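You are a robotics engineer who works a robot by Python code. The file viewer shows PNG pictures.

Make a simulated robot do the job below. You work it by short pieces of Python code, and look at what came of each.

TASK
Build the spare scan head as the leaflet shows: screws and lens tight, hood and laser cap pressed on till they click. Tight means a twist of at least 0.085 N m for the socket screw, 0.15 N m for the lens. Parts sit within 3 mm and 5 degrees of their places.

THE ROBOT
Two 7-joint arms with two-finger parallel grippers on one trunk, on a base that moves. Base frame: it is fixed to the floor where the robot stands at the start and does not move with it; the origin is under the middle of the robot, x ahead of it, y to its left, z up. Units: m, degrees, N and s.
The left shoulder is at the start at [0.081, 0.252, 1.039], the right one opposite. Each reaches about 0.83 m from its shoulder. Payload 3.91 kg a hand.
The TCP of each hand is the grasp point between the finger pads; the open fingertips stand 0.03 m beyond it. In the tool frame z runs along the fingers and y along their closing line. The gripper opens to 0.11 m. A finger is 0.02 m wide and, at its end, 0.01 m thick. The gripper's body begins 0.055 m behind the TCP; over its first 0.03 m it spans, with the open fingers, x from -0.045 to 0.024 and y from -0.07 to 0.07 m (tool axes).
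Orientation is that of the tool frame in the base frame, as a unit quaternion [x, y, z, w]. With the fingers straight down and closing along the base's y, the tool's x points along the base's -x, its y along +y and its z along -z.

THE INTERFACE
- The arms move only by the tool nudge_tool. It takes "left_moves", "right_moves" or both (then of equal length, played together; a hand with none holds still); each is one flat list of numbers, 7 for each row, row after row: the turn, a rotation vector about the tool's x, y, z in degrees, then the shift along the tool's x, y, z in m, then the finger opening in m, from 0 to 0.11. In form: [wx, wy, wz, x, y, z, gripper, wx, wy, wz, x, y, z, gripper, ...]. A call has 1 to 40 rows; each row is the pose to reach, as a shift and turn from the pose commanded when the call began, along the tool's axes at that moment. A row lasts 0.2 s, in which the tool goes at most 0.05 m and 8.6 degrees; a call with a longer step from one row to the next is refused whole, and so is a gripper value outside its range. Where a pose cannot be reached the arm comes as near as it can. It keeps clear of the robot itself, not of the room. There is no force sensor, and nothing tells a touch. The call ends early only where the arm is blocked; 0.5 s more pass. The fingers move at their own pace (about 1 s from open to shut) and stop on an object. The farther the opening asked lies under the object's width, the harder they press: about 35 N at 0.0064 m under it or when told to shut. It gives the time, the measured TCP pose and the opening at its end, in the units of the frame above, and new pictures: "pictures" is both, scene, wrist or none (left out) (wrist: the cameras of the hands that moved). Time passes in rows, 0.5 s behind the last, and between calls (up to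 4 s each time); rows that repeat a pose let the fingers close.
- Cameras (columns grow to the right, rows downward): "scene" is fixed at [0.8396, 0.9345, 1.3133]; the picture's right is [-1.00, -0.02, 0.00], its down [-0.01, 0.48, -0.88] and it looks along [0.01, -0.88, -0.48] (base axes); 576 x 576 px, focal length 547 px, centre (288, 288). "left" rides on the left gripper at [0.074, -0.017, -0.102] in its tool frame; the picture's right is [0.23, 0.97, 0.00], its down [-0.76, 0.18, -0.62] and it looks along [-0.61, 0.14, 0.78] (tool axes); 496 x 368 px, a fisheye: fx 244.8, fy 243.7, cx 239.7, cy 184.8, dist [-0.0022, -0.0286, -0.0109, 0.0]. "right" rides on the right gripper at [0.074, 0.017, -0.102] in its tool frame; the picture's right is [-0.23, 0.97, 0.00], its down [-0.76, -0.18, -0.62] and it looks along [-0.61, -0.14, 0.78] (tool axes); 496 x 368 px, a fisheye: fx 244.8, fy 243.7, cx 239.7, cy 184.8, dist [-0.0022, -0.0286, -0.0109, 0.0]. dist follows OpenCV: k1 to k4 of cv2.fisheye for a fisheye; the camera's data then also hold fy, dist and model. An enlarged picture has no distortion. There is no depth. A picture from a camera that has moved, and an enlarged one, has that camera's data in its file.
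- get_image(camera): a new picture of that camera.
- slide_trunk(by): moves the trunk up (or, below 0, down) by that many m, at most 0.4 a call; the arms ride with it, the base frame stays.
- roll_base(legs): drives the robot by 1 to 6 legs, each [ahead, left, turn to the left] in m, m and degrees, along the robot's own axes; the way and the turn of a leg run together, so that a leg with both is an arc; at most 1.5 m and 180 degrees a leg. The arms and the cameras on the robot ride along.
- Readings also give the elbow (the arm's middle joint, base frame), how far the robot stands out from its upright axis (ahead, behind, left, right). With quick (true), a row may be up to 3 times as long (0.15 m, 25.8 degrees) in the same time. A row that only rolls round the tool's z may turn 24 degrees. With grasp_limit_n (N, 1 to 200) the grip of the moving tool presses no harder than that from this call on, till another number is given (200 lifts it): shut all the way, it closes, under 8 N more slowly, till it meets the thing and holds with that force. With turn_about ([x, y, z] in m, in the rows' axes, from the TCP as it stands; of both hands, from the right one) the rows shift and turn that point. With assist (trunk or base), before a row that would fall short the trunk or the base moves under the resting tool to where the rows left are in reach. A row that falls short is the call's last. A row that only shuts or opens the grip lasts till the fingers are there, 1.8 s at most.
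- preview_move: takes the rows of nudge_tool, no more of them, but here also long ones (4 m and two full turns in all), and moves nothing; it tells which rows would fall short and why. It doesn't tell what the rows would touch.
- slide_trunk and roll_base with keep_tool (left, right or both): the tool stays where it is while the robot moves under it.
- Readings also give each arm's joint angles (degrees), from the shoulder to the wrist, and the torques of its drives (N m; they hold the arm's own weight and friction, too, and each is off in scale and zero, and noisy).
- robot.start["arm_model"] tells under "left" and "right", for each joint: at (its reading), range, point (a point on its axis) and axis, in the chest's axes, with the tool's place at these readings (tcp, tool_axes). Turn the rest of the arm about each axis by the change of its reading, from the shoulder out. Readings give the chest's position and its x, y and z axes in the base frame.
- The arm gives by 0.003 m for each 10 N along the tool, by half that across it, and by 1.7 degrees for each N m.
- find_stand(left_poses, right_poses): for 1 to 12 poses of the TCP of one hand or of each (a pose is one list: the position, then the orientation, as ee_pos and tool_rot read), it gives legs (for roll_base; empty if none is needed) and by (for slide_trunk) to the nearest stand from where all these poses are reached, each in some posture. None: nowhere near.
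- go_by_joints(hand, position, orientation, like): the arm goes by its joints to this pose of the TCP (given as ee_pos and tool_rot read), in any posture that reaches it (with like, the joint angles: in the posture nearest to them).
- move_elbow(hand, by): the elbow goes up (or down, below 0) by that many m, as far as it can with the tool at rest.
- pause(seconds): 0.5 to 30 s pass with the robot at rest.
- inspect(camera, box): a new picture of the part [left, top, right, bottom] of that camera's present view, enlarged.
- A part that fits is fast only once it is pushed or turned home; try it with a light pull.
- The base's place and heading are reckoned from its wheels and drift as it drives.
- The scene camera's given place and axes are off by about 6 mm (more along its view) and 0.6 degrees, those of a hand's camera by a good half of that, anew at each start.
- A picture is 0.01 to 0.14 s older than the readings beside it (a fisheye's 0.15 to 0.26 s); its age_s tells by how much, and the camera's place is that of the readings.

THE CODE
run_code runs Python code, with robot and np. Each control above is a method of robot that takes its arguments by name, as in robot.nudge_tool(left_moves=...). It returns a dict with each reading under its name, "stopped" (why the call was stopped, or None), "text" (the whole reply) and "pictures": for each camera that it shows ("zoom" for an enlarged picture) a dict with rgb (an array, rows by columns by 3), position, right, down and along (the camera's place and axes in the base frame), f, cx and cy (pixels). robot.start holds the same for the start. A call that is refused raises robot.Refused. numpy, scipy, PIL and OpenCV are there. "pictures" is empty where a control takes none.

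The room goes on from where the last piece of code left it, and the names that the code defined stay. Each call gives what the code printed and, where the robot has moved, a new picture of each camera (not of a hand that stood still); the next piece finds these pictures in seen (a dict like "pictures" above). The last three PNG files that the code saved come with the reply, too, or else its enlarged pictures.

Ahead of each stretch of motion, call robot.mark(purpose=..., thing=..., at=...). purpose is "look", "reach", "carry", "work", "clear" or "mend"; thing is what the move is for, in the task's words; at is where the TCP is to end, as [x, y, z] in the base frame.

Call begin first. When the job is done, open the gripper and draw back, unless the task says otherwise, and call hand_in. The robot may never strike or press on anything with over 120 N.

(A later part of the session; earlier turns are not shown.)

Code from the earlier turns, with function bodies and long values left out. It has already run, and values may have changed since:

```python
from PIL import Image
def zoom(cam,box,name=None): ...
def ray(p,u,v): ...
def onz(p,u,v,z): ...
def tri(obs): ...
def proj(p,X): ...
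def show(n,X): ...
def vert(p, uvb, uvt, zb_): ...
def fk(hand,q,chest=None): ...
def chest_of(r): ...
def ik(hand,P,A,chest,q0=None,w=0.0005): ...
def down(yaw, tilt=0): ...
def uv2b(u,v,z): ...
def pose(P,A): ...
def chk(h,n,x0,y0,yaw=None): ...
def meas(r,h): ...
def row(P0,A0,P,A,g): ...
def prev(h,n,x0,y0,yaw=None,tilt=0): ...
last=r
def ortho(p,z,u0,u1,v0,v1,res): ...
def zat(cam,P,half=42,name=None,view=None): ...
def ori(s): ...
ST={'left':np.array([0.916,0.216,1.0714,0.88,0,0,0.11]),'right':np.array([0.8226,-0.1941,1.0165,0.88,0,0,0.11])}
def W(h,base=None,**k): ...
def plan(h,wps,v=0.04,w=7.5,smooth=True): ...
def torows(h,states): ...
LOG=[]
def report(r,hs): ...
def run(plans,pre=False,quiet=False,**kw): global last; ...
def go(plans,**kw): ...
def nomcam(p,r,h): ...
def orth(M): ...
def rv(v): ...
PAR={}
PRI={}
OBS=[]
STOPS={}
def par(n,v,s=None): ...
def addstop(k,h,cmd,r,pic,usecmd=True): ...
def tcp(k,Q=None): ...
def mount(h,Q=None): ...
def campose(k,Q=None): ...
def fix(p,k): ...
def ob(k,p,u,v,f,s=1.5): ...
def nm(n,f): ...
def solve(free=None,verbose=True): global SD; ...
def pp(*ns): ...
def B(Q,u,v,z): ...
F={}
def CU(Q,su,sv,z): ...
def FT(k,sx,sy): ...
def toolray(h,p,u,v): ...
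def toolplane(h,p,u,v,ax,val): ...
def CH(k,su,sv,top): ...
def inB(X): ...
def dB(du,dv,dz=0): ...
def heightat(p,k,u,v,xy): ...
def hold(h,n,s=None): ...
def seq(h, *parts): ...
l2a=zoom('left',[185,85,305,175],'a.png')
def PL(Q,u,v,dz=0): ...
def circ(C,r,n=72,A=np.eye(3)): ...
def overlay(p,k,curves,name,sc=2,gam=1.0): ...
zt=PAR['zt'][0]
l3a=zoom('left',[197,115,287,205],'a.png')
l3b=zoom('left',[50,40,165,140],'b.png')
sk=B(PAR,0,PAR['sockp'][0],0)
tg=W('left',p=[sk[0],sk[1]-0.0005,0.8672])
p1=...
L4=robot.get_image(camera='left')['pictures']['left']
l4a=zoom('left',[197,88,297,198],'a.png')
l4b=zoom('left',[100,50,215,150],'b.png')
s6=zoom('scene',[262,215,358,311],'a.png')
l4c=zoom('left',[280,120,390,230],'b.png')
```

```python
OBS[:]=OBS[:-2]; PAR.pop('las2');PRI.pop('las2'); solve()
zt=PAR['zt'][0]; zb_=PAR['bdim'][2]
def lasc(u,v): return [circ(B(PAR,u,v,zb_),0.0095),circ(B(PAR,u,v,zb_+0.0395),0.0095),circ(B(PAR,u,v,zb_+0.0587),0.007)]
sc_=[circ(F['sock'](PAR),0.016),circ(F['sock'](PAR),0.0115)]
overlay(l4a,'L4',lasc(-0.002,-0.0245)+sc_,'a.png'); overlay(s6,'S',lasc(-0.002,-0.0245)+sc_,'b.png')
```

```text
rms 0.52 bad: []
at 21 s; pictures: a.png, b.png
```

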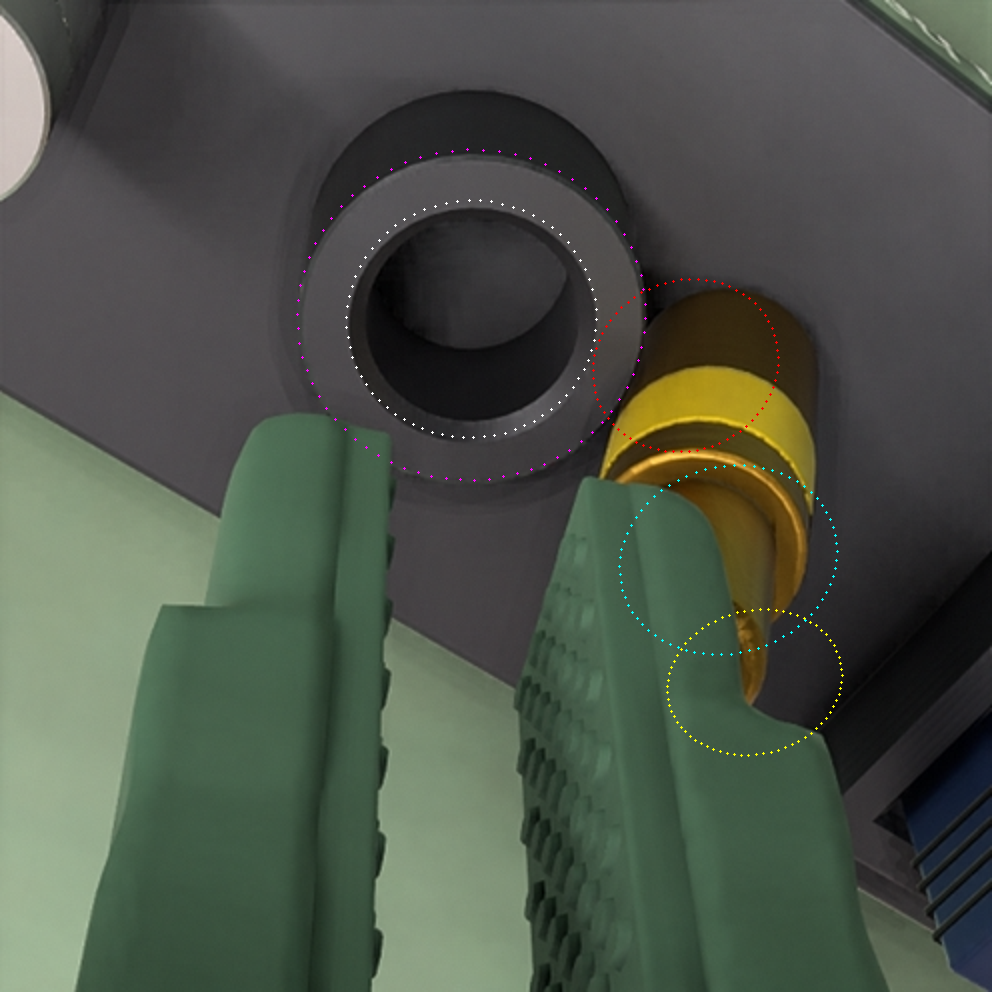

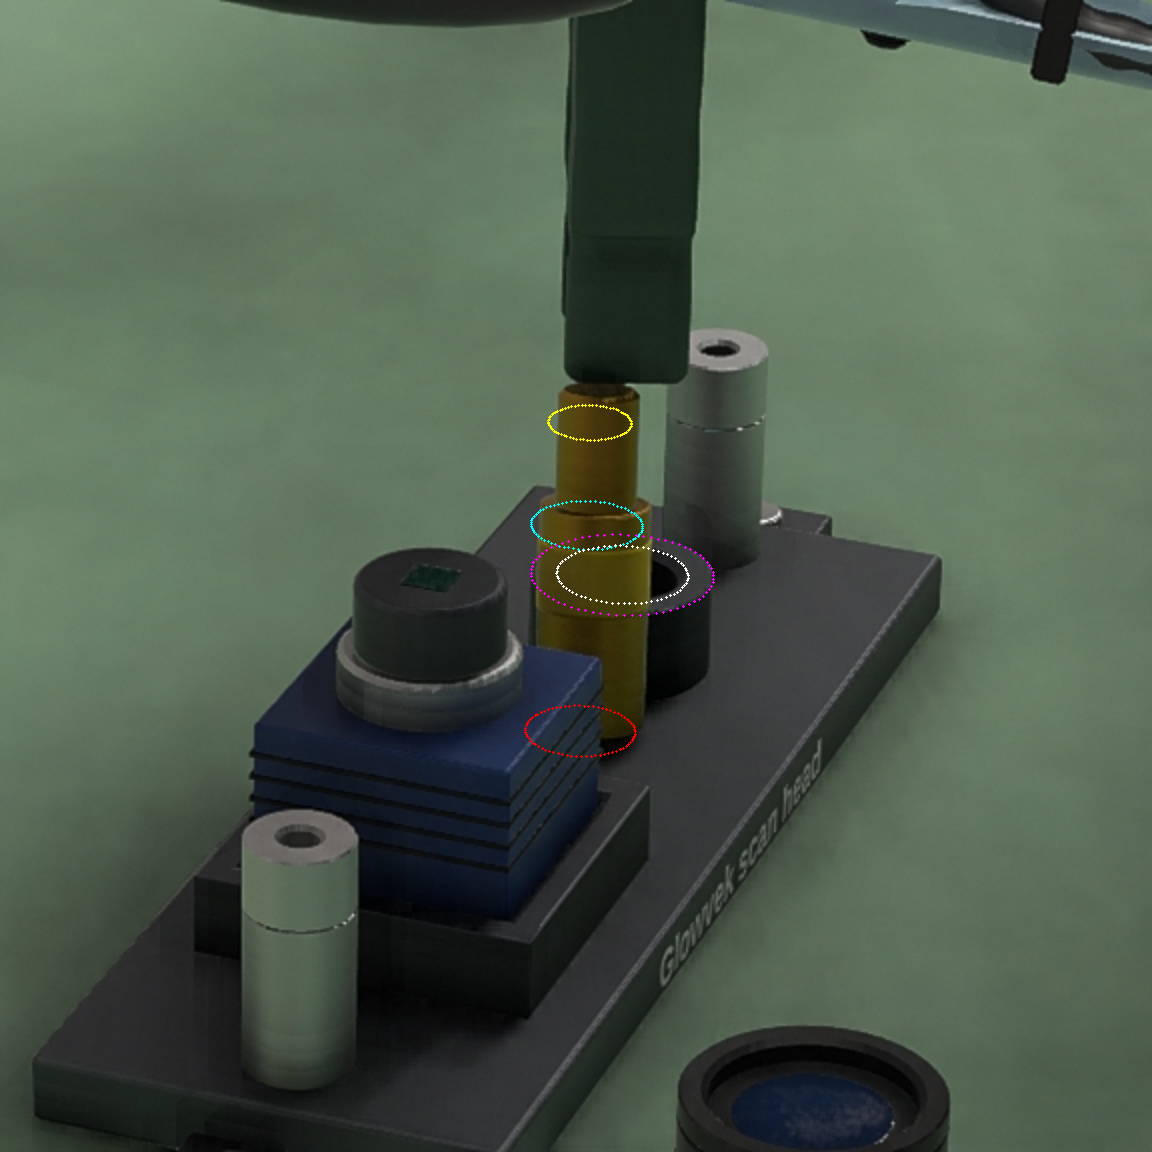

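```python
robot.mark(purpose="mend",thing="laser",at=[0.80,-0.078,0.90])
a=W('left',dz=0.022); b=W('left',a,dz=0.012,dx=0.006,dy=0.02,g=0.036)
r=go({'left':plan('left',[(a,0.0045),(b,0.012)])})
L5=robot.get_image(camera='left')['pictures']['left']; print(addstop('L5','left',ST['left'],last,L5))
l5a=zoom('left',[185,75,295,185],'a.png'); s7=zoom('scene',[262,215,358,311],'b.png'); l5b=zoom('left',[120,45,215,135],'c.png')
```

```text
left cmd [ 0.7969 -0.0847  0.9012  0.      0.      0.      0.036 ] | err mm [1.4 1.2 2.8] deg [-0.11  0.    0.  ] | grip 0.036
   q [133.1, 0.3, -89.7, 104.5, -80.6, 87.9, -76.9] tau [16.34, 0.96, 6.02, -1.81, 0.14, 0.13, -0.13]
   t 24.1 stopped None chest [0.4976, -0.0073, 1.0534]
[[ 0.0014  0.0012  0.0028 -0.1146  0.      0.    ]
 [ 0.0003  0.0006  0.0026 -0.0645 -0.1071 -0.0784]
 [ 0.      0.      0.      0.      0.      0.    ]]
at 24 s; pictures: scene, left, a.png, b.png, c.png
```

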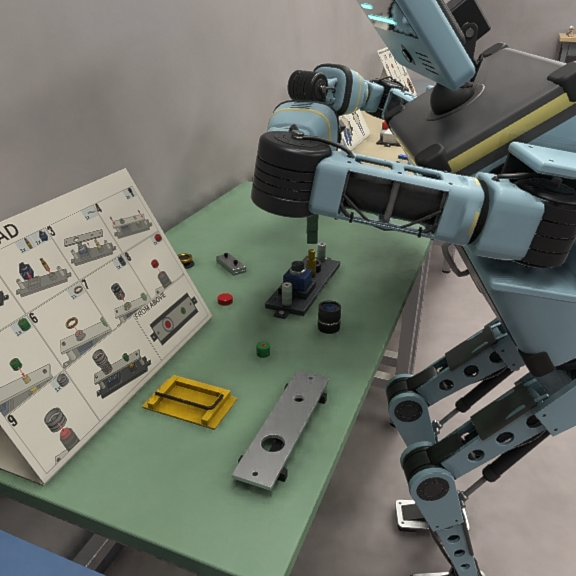

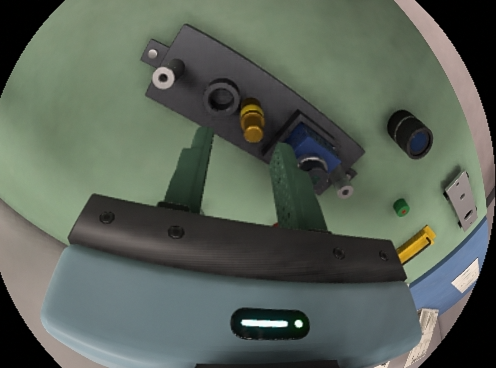

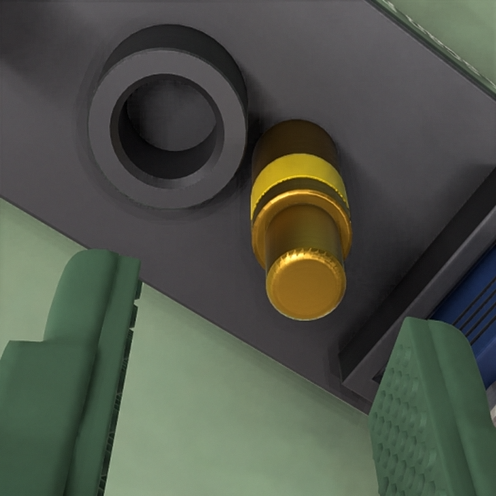

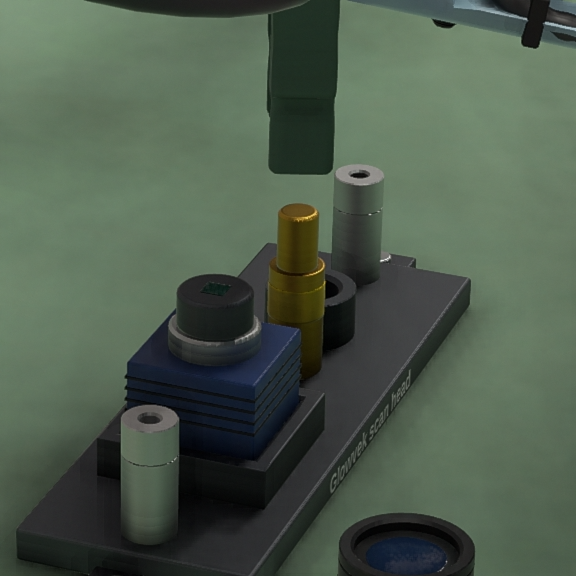

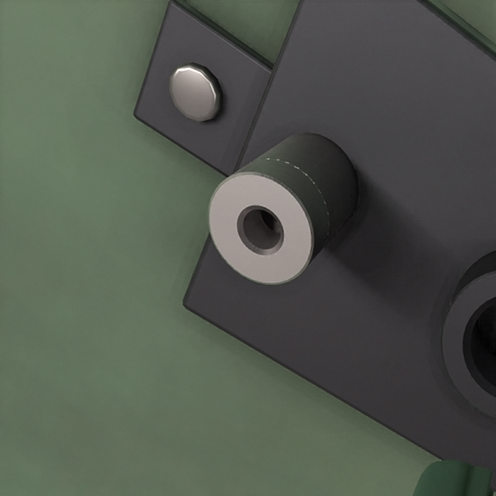

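```python
STOPS.pop('L5');PAR.pop('sL5');PRI.pop('sL5'); addstop('L5','left',ST['left'],last,L5,usecmd=False)
ob('L5',l5b,261,228,F['postR']);ob('L5',l5b,183,305,F['bcRF'],2.5);ob('L5',l5a,168,128,F['sock']);ob('L5',l5a,342,381,F['pkRF'],2.5)
ob('L5',l5a,140,260,FT('L5',1,-1),2);ob('L5',l5a,404,317,FT('L5',1,1),2)
par('las2',[0.80,-0.08,zt+0.0692],[1,1,0.001]); ob('S',s7,298.5,211,'las2',1.5); ob('L5',l5a,305.5,286,'las2',1.5)
solve(); pp('las2','mleft','base','sL5','zt'); print(inB(PAR['las2']))
u,v,_=inB(PAR['las2']); overlay(l5a,'L5',lasc(u,v)+[circ(F['sock'](PAR),0.016),circ(F['sock'](PAR),0.0115)],'a.png')
```

```text
rms 0.64 bad: [('L5', 'fin1-1', [5.7, 0.9]), ('L5', 'fin11', [-3.8, -1.5])]
las2 [ 0.7975 -0.0759  0.8498] +- [0.0005 0.0005 0.0008]
mleft [ 0.0021 -0.0024 -0.0037  0.1097 -0.0549  0.0885] +- [0.0004 0.0003 0.0007 0.0875 0.1207 0.0847]
base [ 0.8089 -0.0575 -0.366 ] +- [0.0004 0.0003 0.0014]
sL5 [ 0.0004  0.0006  0.0022 -0.0867 -0.0535 -0.0583] +- [0.0004 0.0004 0.0007 0.0893 0.0898 0.0876]
zt [0.7789] +- [0.0008]
[-0.0041 -0.0212  0.0709]
at 24 s; pictures: a.png
```

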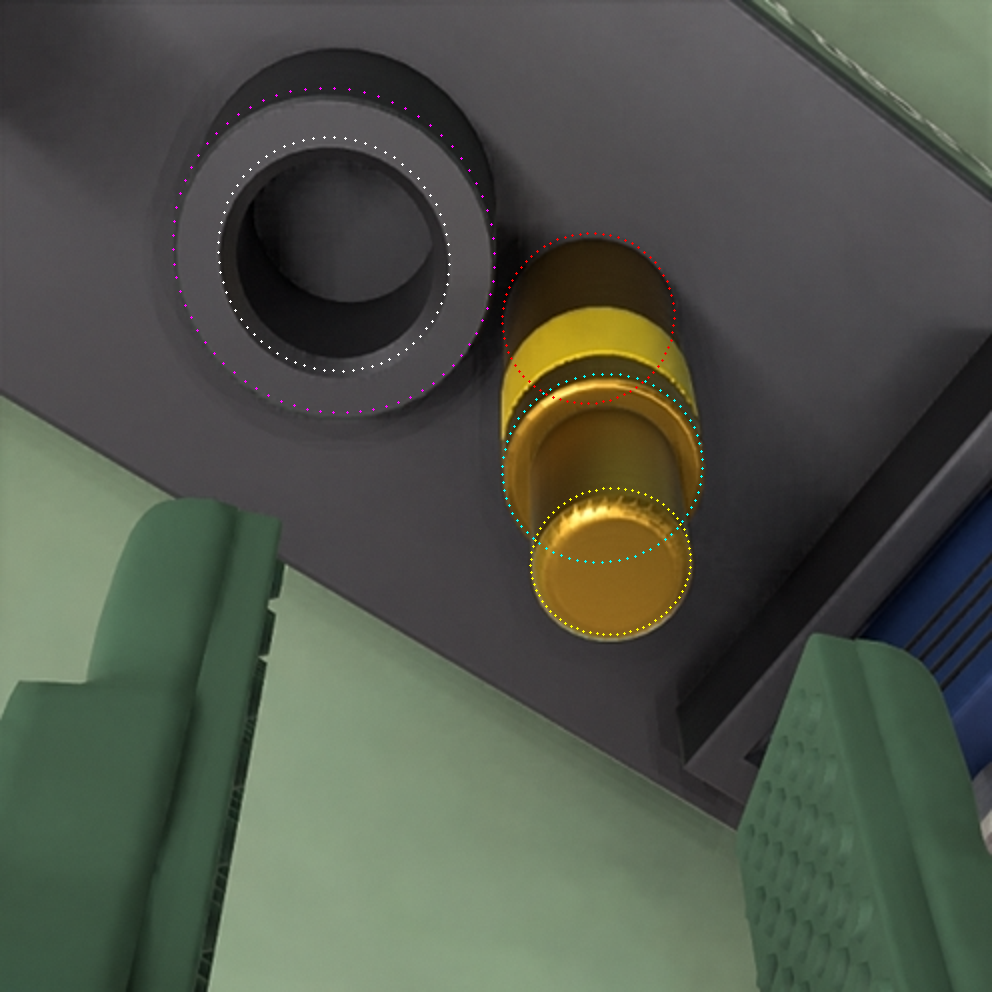

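```python
g=robot.get_image(camera='left'); print(g['text']); print(g.keys())
for st,r_ in LOG: print(r_['clock'],st['left'][6],r_['left_grip_width'],st['right'][6],r_['right_grip_width'])
for p,uv in[(l5a,(140,260)),(l5a,(404,317)),(l4a,(196,217)),(l4a,(291,240)),(l3a,(189,100)),(l3a,(356,138)),(l2a,(108,252)),(l2a,(392,313))]: print(toolplane('left',p,*uv,0,0.0098))
```

```text
taken
dict_keys(['stopped', 'text', 'taken', 'pictures'])
5.7 0.11 0.1101 0.075 0.0752
7.7 0.11 0.1101 0.038 0.0436
10.0 0.11 0.1101 0.038 0.0434
11.9 0.11 0.1101 0.038 0.0434
13.3 0.11 0.1101 0.058 0.0587
16.1 0.045 0.0451 0.04000000000000001 0.0403
18.1 0.013 0.0179 0.04000000000000001 0.0403
21.3 0.013 0.0128 0.04000000000000001 0.0403
24.1 0.036000000000000004 0.036 0.04000000000000001 0.0403
[ 0.0098 -0.0204  0.0295]
[0.0098 0.0199 0.0293]
[ 0.0098 -0.0072  0.0299]
[0.0098 0.007  0.029 ]
[ 0.0098 -0.0099  0.0301]
[0.0098 0.0099 0.0295]
[ 0.0098 -0.0232  0.0296]
[0.0098 0.0235 0.0295]
at 24 s; pictures: none, as the robot has not moved
```

```python
OBS[:]=[o for o in OBS if not(o[0]=='L5' and o[5].startswith('fin'))]; solve()
def plan(h,wps,v=0.04,w=7.5,smooth=True):
    cur=ST[h].copy(); out=[]
    for wp in wps:
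        vv=v; ww=w
        if isinstance(wp,tuple):
            if len(wp)>2: ww=wp[2]
            wp,vv=wp[0],wp[1]
        ang=np.linalg.norm(wp[3:6]-cur[3:6])
        n=max(1,int(np.ceil(max(np.linalg.norm(wp[:3]-cur[:3])/vv,ang/ww)-1e-6)))
        for i in range(n):
            s=cur+(wp-cur)*(i+1)/n; s[6]=wp[6]; out.append(s)
        cur=wp.copy()
    out=np.array(out)
    if smooth and len(out)>1:
        e=np.vstack([ST[h],out,out[-1],out[-1]]); g=e[1:-1,6].copy()
        out=0.25*e[:-2]+0.5*e[1:-1]+0.25*e[2:]; out[:,6]=g
    return out
L=PAR['las2']; print(L,PAR['sL5'])
gp=W('left',p=[L[0]-0.0003,L[1]-0.0005,0.8412],g=0.032)
robot.mark(purpose="mend",thing="laser",at=list(map(float,gp[:3])))
r=go({'left':seq('left',[(W('left',gp,z=0.885),0.015),(gp,0.015)],np.array([W('left',gp,g=0.0)]))})
L6=robot.get_image(camera='left')['pictures']['left']; print(addstop('L6','left',ST['left'],last,L6))
l6a=zoom('left',[185,100,285,200],'a.png'); s8=zoom('scene',[262,215,358,311],'b.png')
```

```text
rms 0.52 bad: []
[ 0.7978 -0.076   0.8492] [ 0.0004  0.0004  0.0022 -0.091  -0.0528 -0.0583]
left cmd [ 0.7975 -0.0765  0.8412  0.      0.      0.      0.    ] | err mm [ 1.  -0.2  2.2] deg [-0.11  0.    0.  ] | grip 0.0179
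   q [127.7, 1.2, -95.4, 106.4, -87.4, 83.6, -76.1] tau [16.39, 0.36, 5.74, -1.16, 0.14, 0.09, -0.13]
   t 26.2 stopped None chest [0.4976, -0.0073, 1.0534]
[[ 0.001  -0.0002  0.0022 -0.1146  0.      0.    ]
 [ 0.0009 -0.0013  0.0008 -0.1806 -0.0735 -0.0055]
 [ 0.      0.      0.      0.      0.      0.    ]]
at 26 s; pictures: scene, left, a.png, b.png
```

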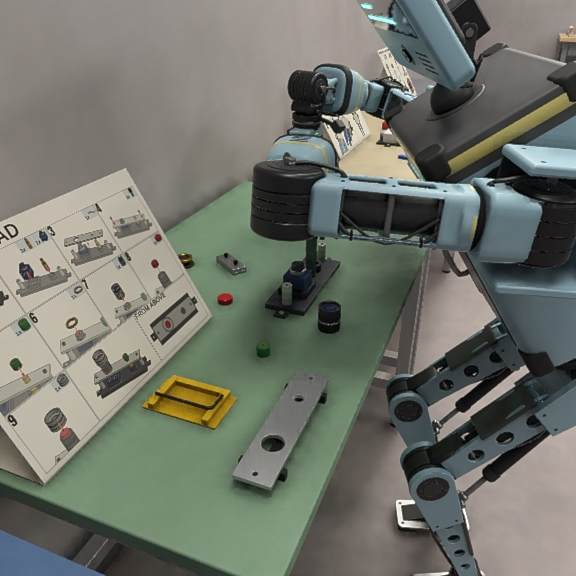

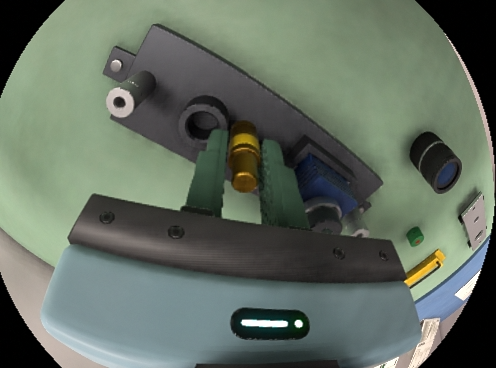

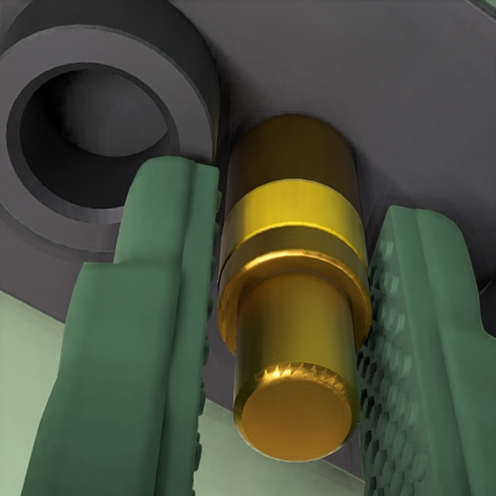

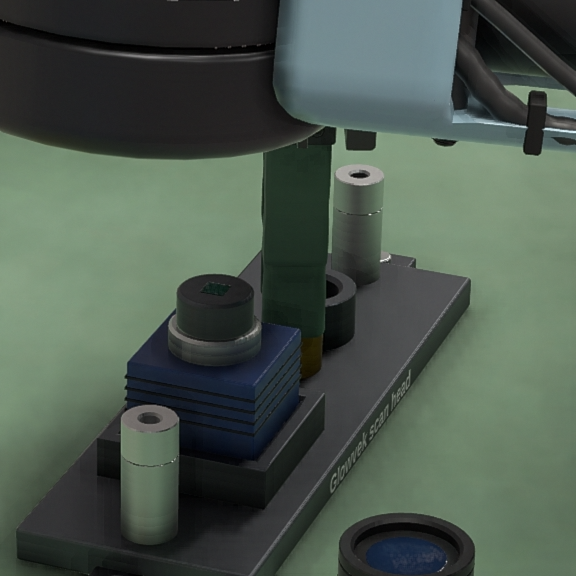

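```python
for p,uv in[(l6a,(219,168)),(l6a,(388,207))]: print(toolplane('left',p,*uv,0,0.0098))
l6b=zoom('left',[197,115,287,205]); print(l6b['age_s'],l6a['age_s'],l3a['age_s'])
Image.fromarray(np.hstack([l3a['rgb'],l6b['rgb']])).resize((1488,744),Image.BICUBIC).save('a.png')
```

```text
[ 0.0098 -0.0115  0.0296]
[0.0098 0.0109 0.0287]
0.255 0.255 0.231
at 26 s; pictures: a.png
```

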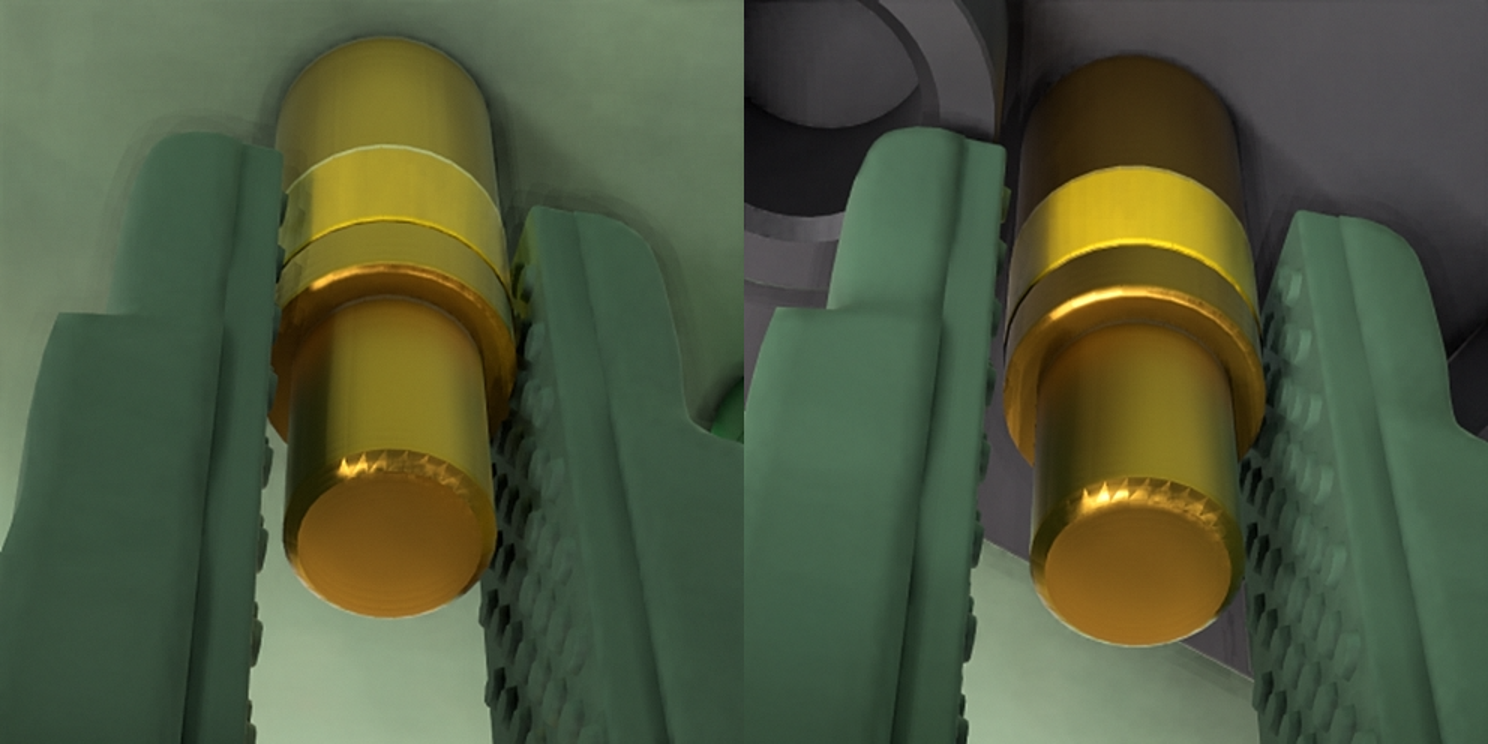

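```python
sk=B(PAR,0,PAR['sockp'][0],0); L=PAR['las2']
d=sk[:2]-L[:2]; print(d)
a=W('left',dz=0.027); b=W('left',a,dp=d,dz=-0.002)
robot.mark(purpose="carry",thing="laser",at=[float(sk[0]),float(sk[1]),0.843])
r=go({'left':seq('left',[(a,0.012),(b,0.015)],np.array([b]))})
L7=robot.get_image(camera='left')['pictures']['left']; print(addstop('L7','left',ST['left'],last,L7))
l7a=zoom('left',[197,95,297,205],'a.png'); s9=zoom('scene',[262,215,358,311],'b.png'); l7b=zoom('left',[125,45,215,135],'c.png')
```

```text
[-0.0065 -0.0285]
left cmd [ 0.791  -0.105   0.8662  0.      0.      0.      0.    ] | err mm [1.3 1.2 1.8] deg [-0.11  0.    0.  ] | grip 0.0178
   q [130.2, -3.5, -93.1, 102.1, -84.1, 85.1, -75.7] tau [16.02, 0.32, 5.86, -1.77, 0.07, 0.05, -0.12]
   t 27.9 stopped None chest [0.4977, -0.0073, 1.053]
[[ 0.0013  0.0012  0.0018 -0.1146  0.      0.    ]
 [ 0.0013 -0.0014  0.0012 -0.0325 -0.0082 -0.118 ]
 [ 0.      0.      0.      0.      0.      0.    ]]
at 28 s; pictures: scene, left, a.png, b.png, c.png
```

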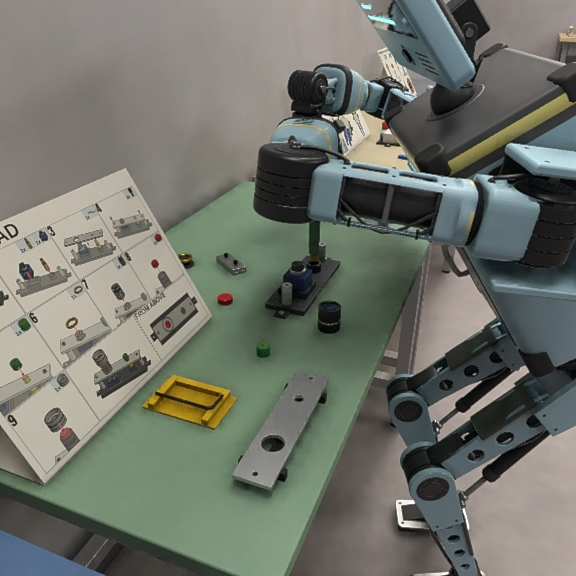

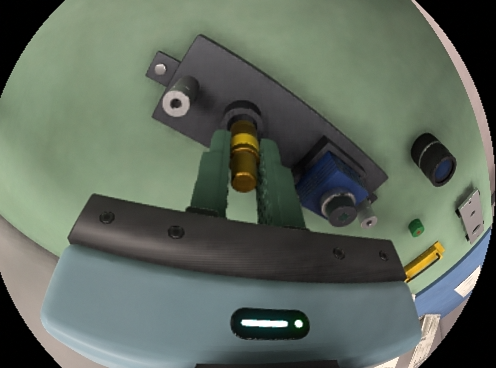

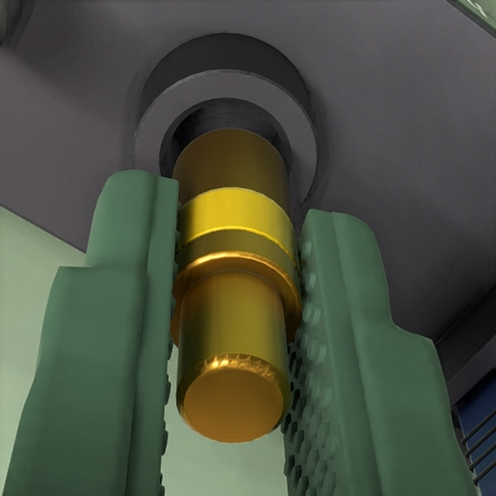

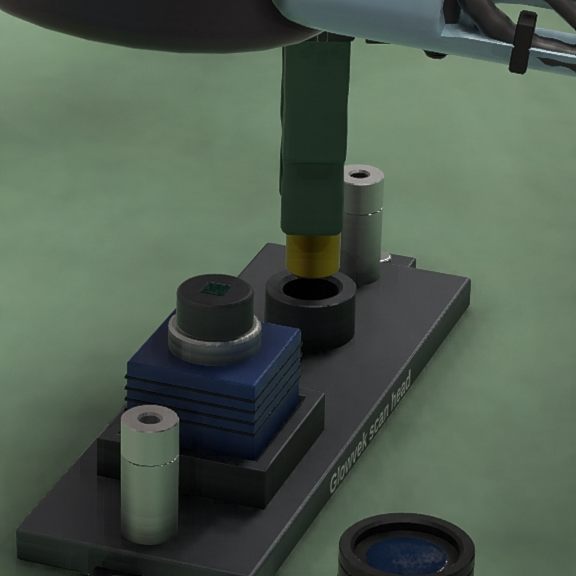

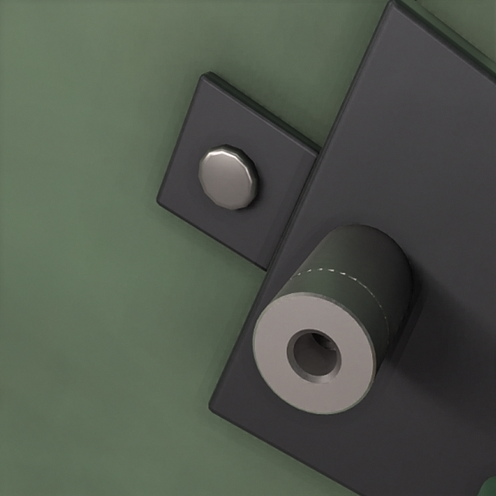

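```python
ob('L7',l7b,314,353,F['postR']);ob('L7',l7b,208,409,F['bcRF'],2.5);ob('L7',l7a,225,156,F['sock'],2.5)
solve(); pp('sL7','mleft'); zt=PAR['zt'][0]
def lasc(u,v,z): return [circ(B(PAR,u,v,z),0.009),circ(B(PAR,u,v,z+0.0395),0.009),circ(B(PAR,u,v,z+0.0585),0.0068)]
cs=lasc(0,-0.05,0.0108+0.025)+[circ(F['sock'](PAR),0.0157)]
overlay(l7a,'L7',cs,'a.png'); overlay(s9,'S',cs,'b.png')
```

```text
rms 0.52 bad: []
sL7 [ 0.001   0.0008  0.0008 -0.0425 -0.0061 -0.0557] +- [0.0004 0.0004 0.0005 0.0829 0.0825 0.0821]
mleft [ 0.0016 -0.0023 -0.003   0.1072 -0.0306  0.0916] +- [0.0004 0.0003 0.0006 0.0866 0.1179 0.0841]
at 28 s; pictures: a.png, b.png
```

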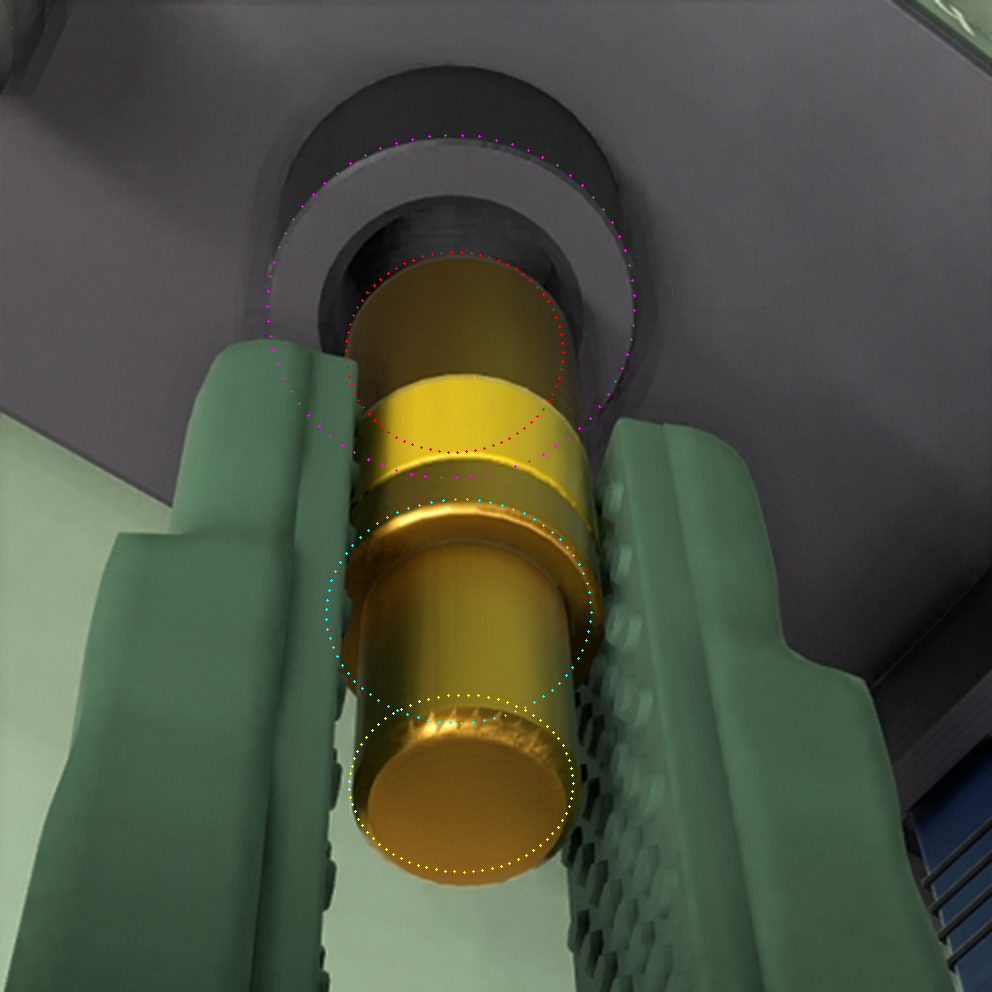

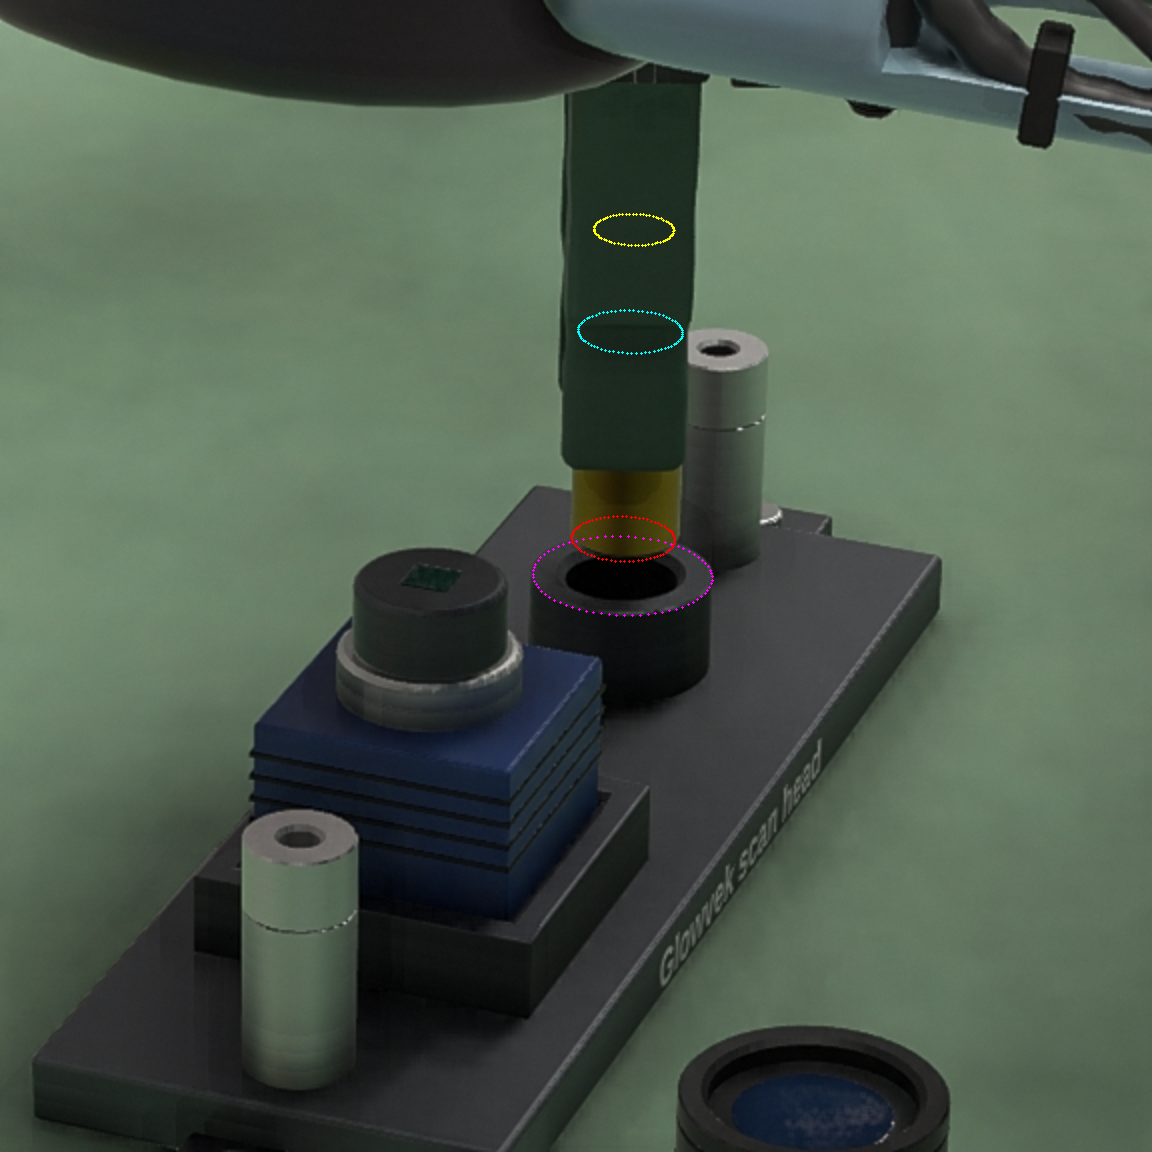

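```python
a=W('left',dx=0.0004,dy=-0.0007,dz=-0.003); b=W('left',a,dz=-0.023)
r=go({'left':seq('left',[(a,0.004),(b,0.006)],np.array([b]))})
L8=robot.get_image(camera='left')['pictures']['left']; print(addstop('L8','left',ST['left'],last,L8,usecmd=False))
l8a=zoom('left',[197,95,297,205],'a.png'); s10=zoom('scene',[262,215,358,311],'b.png')
```

```text
left cmd [ 0.7914 -0.1057  0.8402  0.      0.      0.      0.    ] | err mm [1.2 0.2 2.2] deg [0.11 0.   0.  ] | grip 0.0178
   q [128.0, -3.9, -95.5, 101.8, -86.6, 83.4, -75.7] tau [15.57, -0.16, 5.38, -1.73, -0.08, -0.22, -0.13]
   t 29.4 stopped None chest [0.4974, -0.007, 1.0531]
[[ 0.0012  0.0002  0.0022  0.1146  0.      0.    ]
 [ 0.0025  0.0008  0.0024  0.0318 -0.0171 -0.0539]]
at 29 s; pictures: scene, left, a.png, b.png
```

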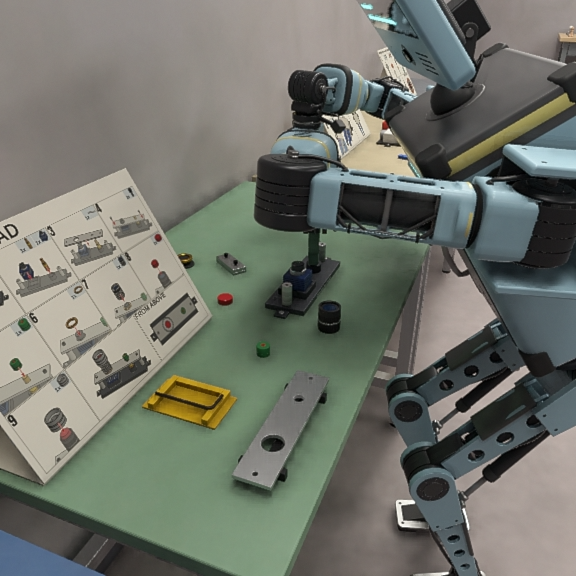

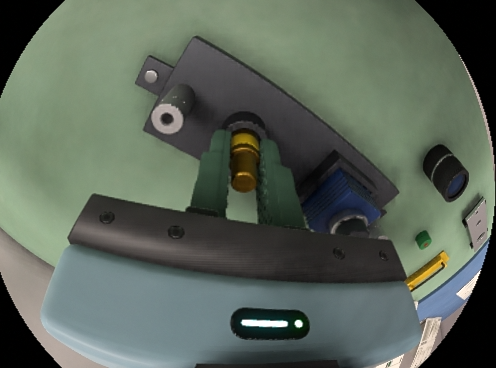

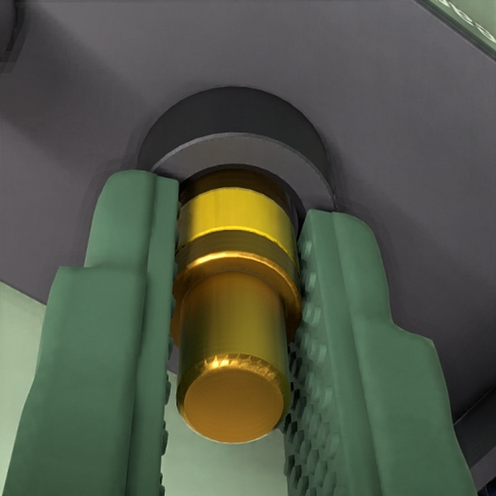

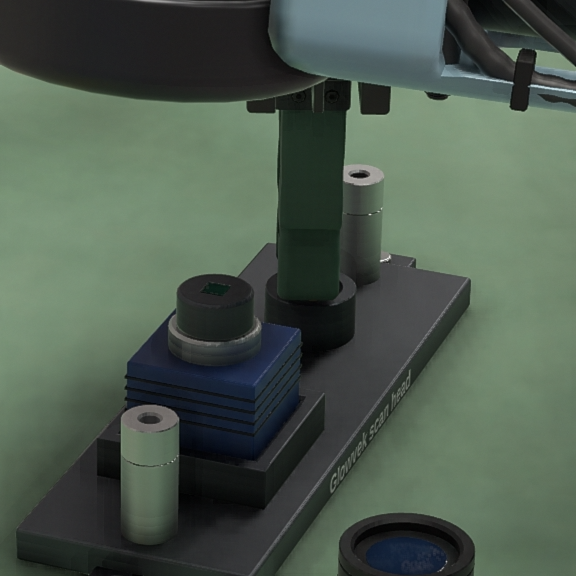

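```python
o=W('left',g=0.034,dz=0.0005)
pc=PL(PAR,0,-0.002); pyaw=np.degrees(PAR['plate'][2])+90; print(pc,pyaw)
up=W('left',o,dz=0.07)
pre=W('left',p=[pc[0],pc[1],0.868],yaw=pyaw,g=0.078)
P=seq('left',np.array([o]),[(up,0.025),W('left',p=[0.80,-0.05,0.925],yaw=7,g=0.078),W('left',pre,dy=-0.04,z=0.90,yaw=pyaw-5),(pre,0.025)],np.array([pre]))
print(len(P)); run({'left':P},pre=True)
robot.mark(purpose="clear",thing="laser",at=list(map(float,up[:3])))
r=go({'left':P[:4]},quiet=True)
robot.mark(purpose="reach",thing="top plate",at=[float(pc[0]),float(pc[1]),0.818])
r=go({'left':P[4:]})
L9=robot.get_image(camera='left')['pictures']['left']; print(addstop('L9','left',ST['left'],last,L9))
s11=zoom('scene',[262,215,358,311],'c.png')
```

```text
[0.8397 0.3629 0.7971] 69.30457702240633
21
21 rows: every row is in reach
left cmd [ 0.8397  0.3629  0.868  69.3046  0.      0.      0.078 ] | err mm [1.2 0.9 0.3] deg [-0.16  0.03  0.08] | grip 0.0785
   q [128.2, 77.4, -93.0, 124.3, -88.1, 90.7, -64.6] tau [9.86, -1.13, 5.34, -1.06, 0.11, 0.06, -0.13]
   t 34.5 stopped None chest [0.4971, -0.0069, 1.055]
[[ 0.0012  0.0009  0.0003 -0.1595  0.0291  0.0785]
 [ 0.0015  0.001   0.0007 -0.1008 -0.054   0.0027]
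 [ 0.      0.      0.      0.      0.      0.    ]]
at 35 s; pictures: scene, left, c.png
```

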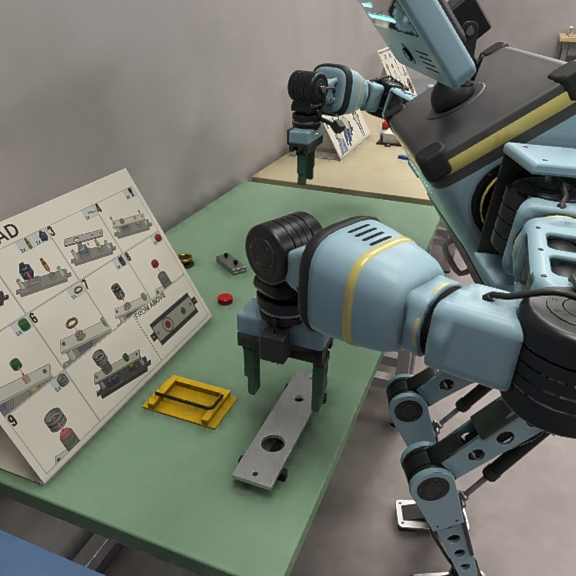

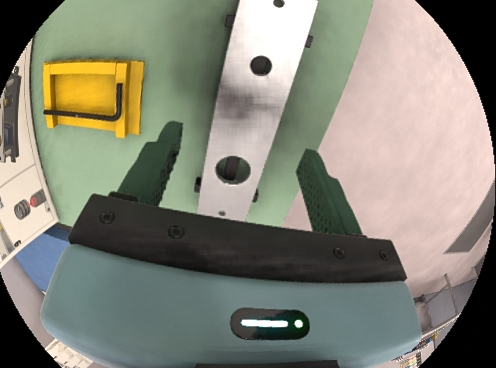

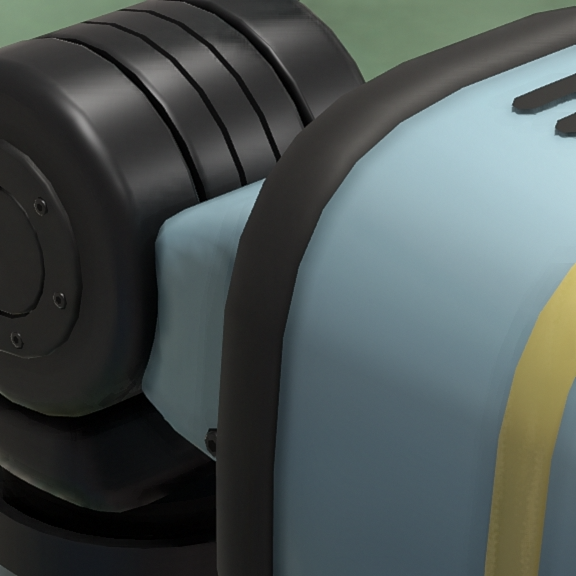

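```python
l9a=zoom('left',[225,0,320,85],'a.png'); l9b=zoom('left',[185,140,275,230],'b.png'); l9c=zoom('left',[40,58,145,140],'c.png')
l9d=zoom('left',[0,150,60,260])
```

```text
at 35 s; pictures: a.png, b.png, c.png
```

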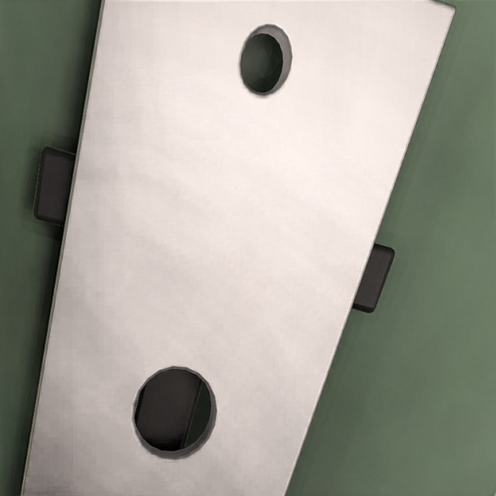

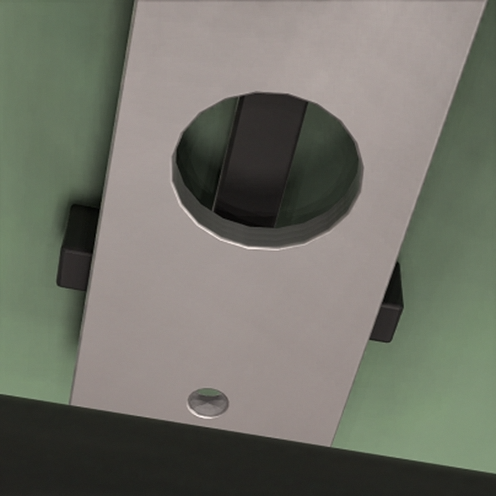

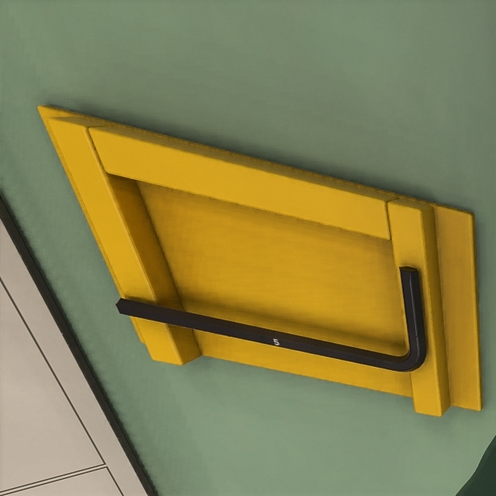

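```python
ob('L9',l9a,265,60.5,F['phR']);ob('L9',l9a,174.5,412.5,F['phS']);ob('L9',l9a,455,9,F['plRN']);ob('L9',l9b,267,171,F['phC']);ob('L9',l9b,208,403,F['phL'])
solve(); pp('plate','pdim','sL9','mleft','zt','post','sockp','pock')
def line(a,b,n=60): return np.linspace(a,b,n)
pd=PAR['pdim']
cs=[circ(F['phR'](PAR),0.004),circ(F['phS'](PAR),0.008),circ(F['phC'](PAR),0.0155),circ(F['phL'](PAR),0.004),np.vstack([line(F['plRN'](PAR),F['plLN'](PAR),150),line(F['plRF'](PAR),F['plLF'](PAR),150)]),circ(F['phC'](PAR)-[0,0,0.006],0.0155)]
overlay(l9a,'L9',cs,'a.png');overlay(l9b,'L9',cs,'b.png')
```

```text
rms 0.53 bad: []
plate [ 0.8395  0.3659 -0.3587] +- [0.0005 0.0006 0.0017]
pdim [0.0258 0.1119 0.019 ] +- [0.0002 0.0002 0.0005]
sL9 [ 0.0012 -0.0005  0.0008 -0.133  -0.0198 -0.0234] +- [0.0005 0.0006 0.0005 0.0824 0.0826 0.0758]
mleft [ 0.0018 -0.0024 -0.0036  0.0969  0.0161  0.0666] +- [0.0004 0.0003 0.0006 0.0841 0.1082 0.0766]
zt [0.778] +- [0.0008]
post [0.1002 0.0514] +- [0.0002 0.0004]
sockp [-0.0503  0.0287] +- [0.0002 0.0005]
pock [0.045  0.0289 0.0252] +- [0.0002 0.0001 0.0004]
at 35 s; pictures: a.png, b.png
```

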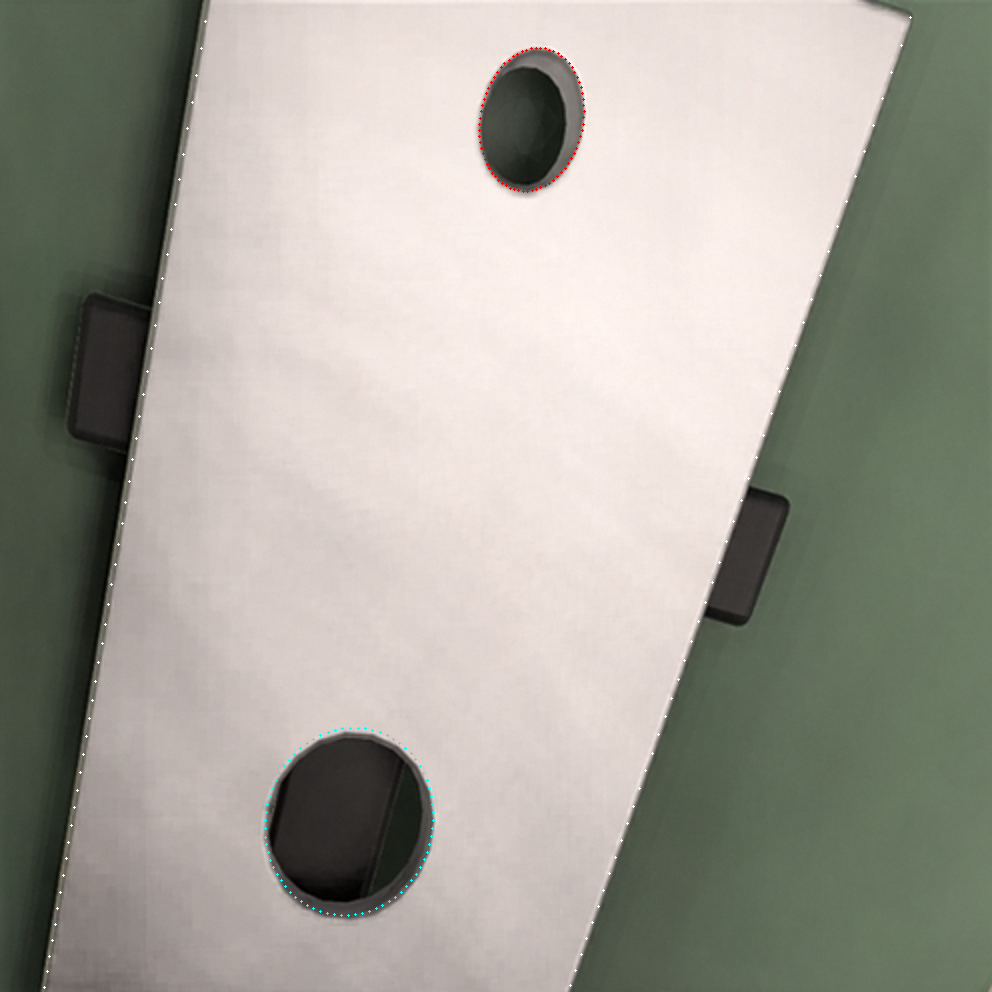

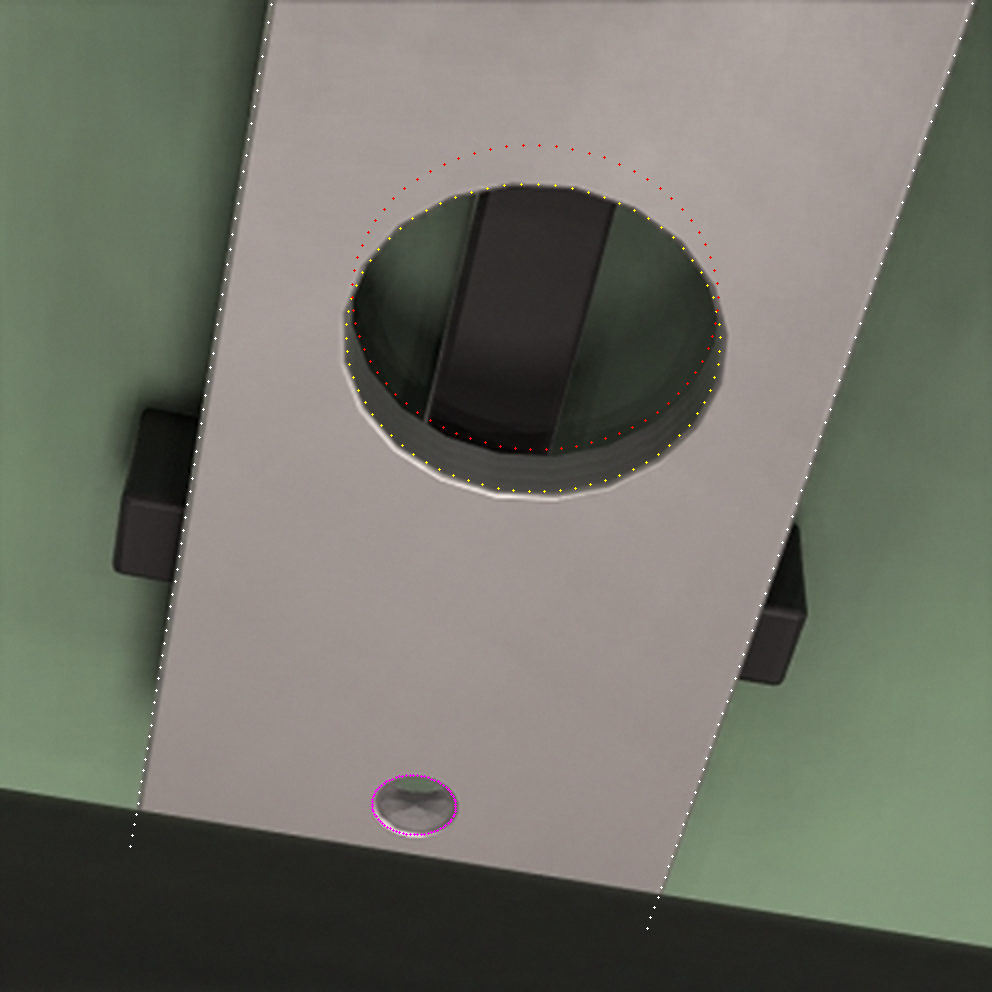

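```python
pc=PL(PAR,0,-0.002); pyaw=np.degrees(PAR['plate'][2])+90; s=PAR['sL9']
gp=W('left',p=[pc[0]-s[0],pc[1]-s[1],0.8142],yaw=pyaw,g=0.066)
robot.mark(purpose="reach",thing="top plate",at=list(map(float,gp[:3])))
r=go({'left':seq('left',[(gp,0.018)],np.array([W('left',gp,g=0.0)]*2))})
L10=robot.get_image(camera='left')['pictures']['left']; print(addstop('L10','left',ST['left'],last,L10))
l10a=zoom('left',[230,0,330,70],'a.png'); l10b=zoom('left',[165,125,305,225],'b.png'); s12=zoom('scene',[215,360,355,500],'c.png')
```

```text
left cmd [ 0.8376  0.3645  0.8142 69.4468  0.      0.      0.    ] | err mm [1.1 1.9 1.8] deg [-0.16  0.03 -0.06] | grip 0.0516
   q [121.6, 77.7, -95.8, 124.4, -94.5, 84.0, -64.5] tau [10.24, -0.23, 5.63, -0.12, 0.12, 0.08, -0.13]
   t 36.6 stopped None chest [0.4972, -0.0069, 1.055]
[[ 0.0011  0.0019  0.0018 -0.1595  0.0289 -0.0638]
 [ 0.0015  0.0009  0.0002 -0.0782 -0.152  -0.0848]
 [ 0.      0.      0.      0.      0.      0.    ]]
at 37 s; pictures: scene, left, a.png, b.png, c.png
```

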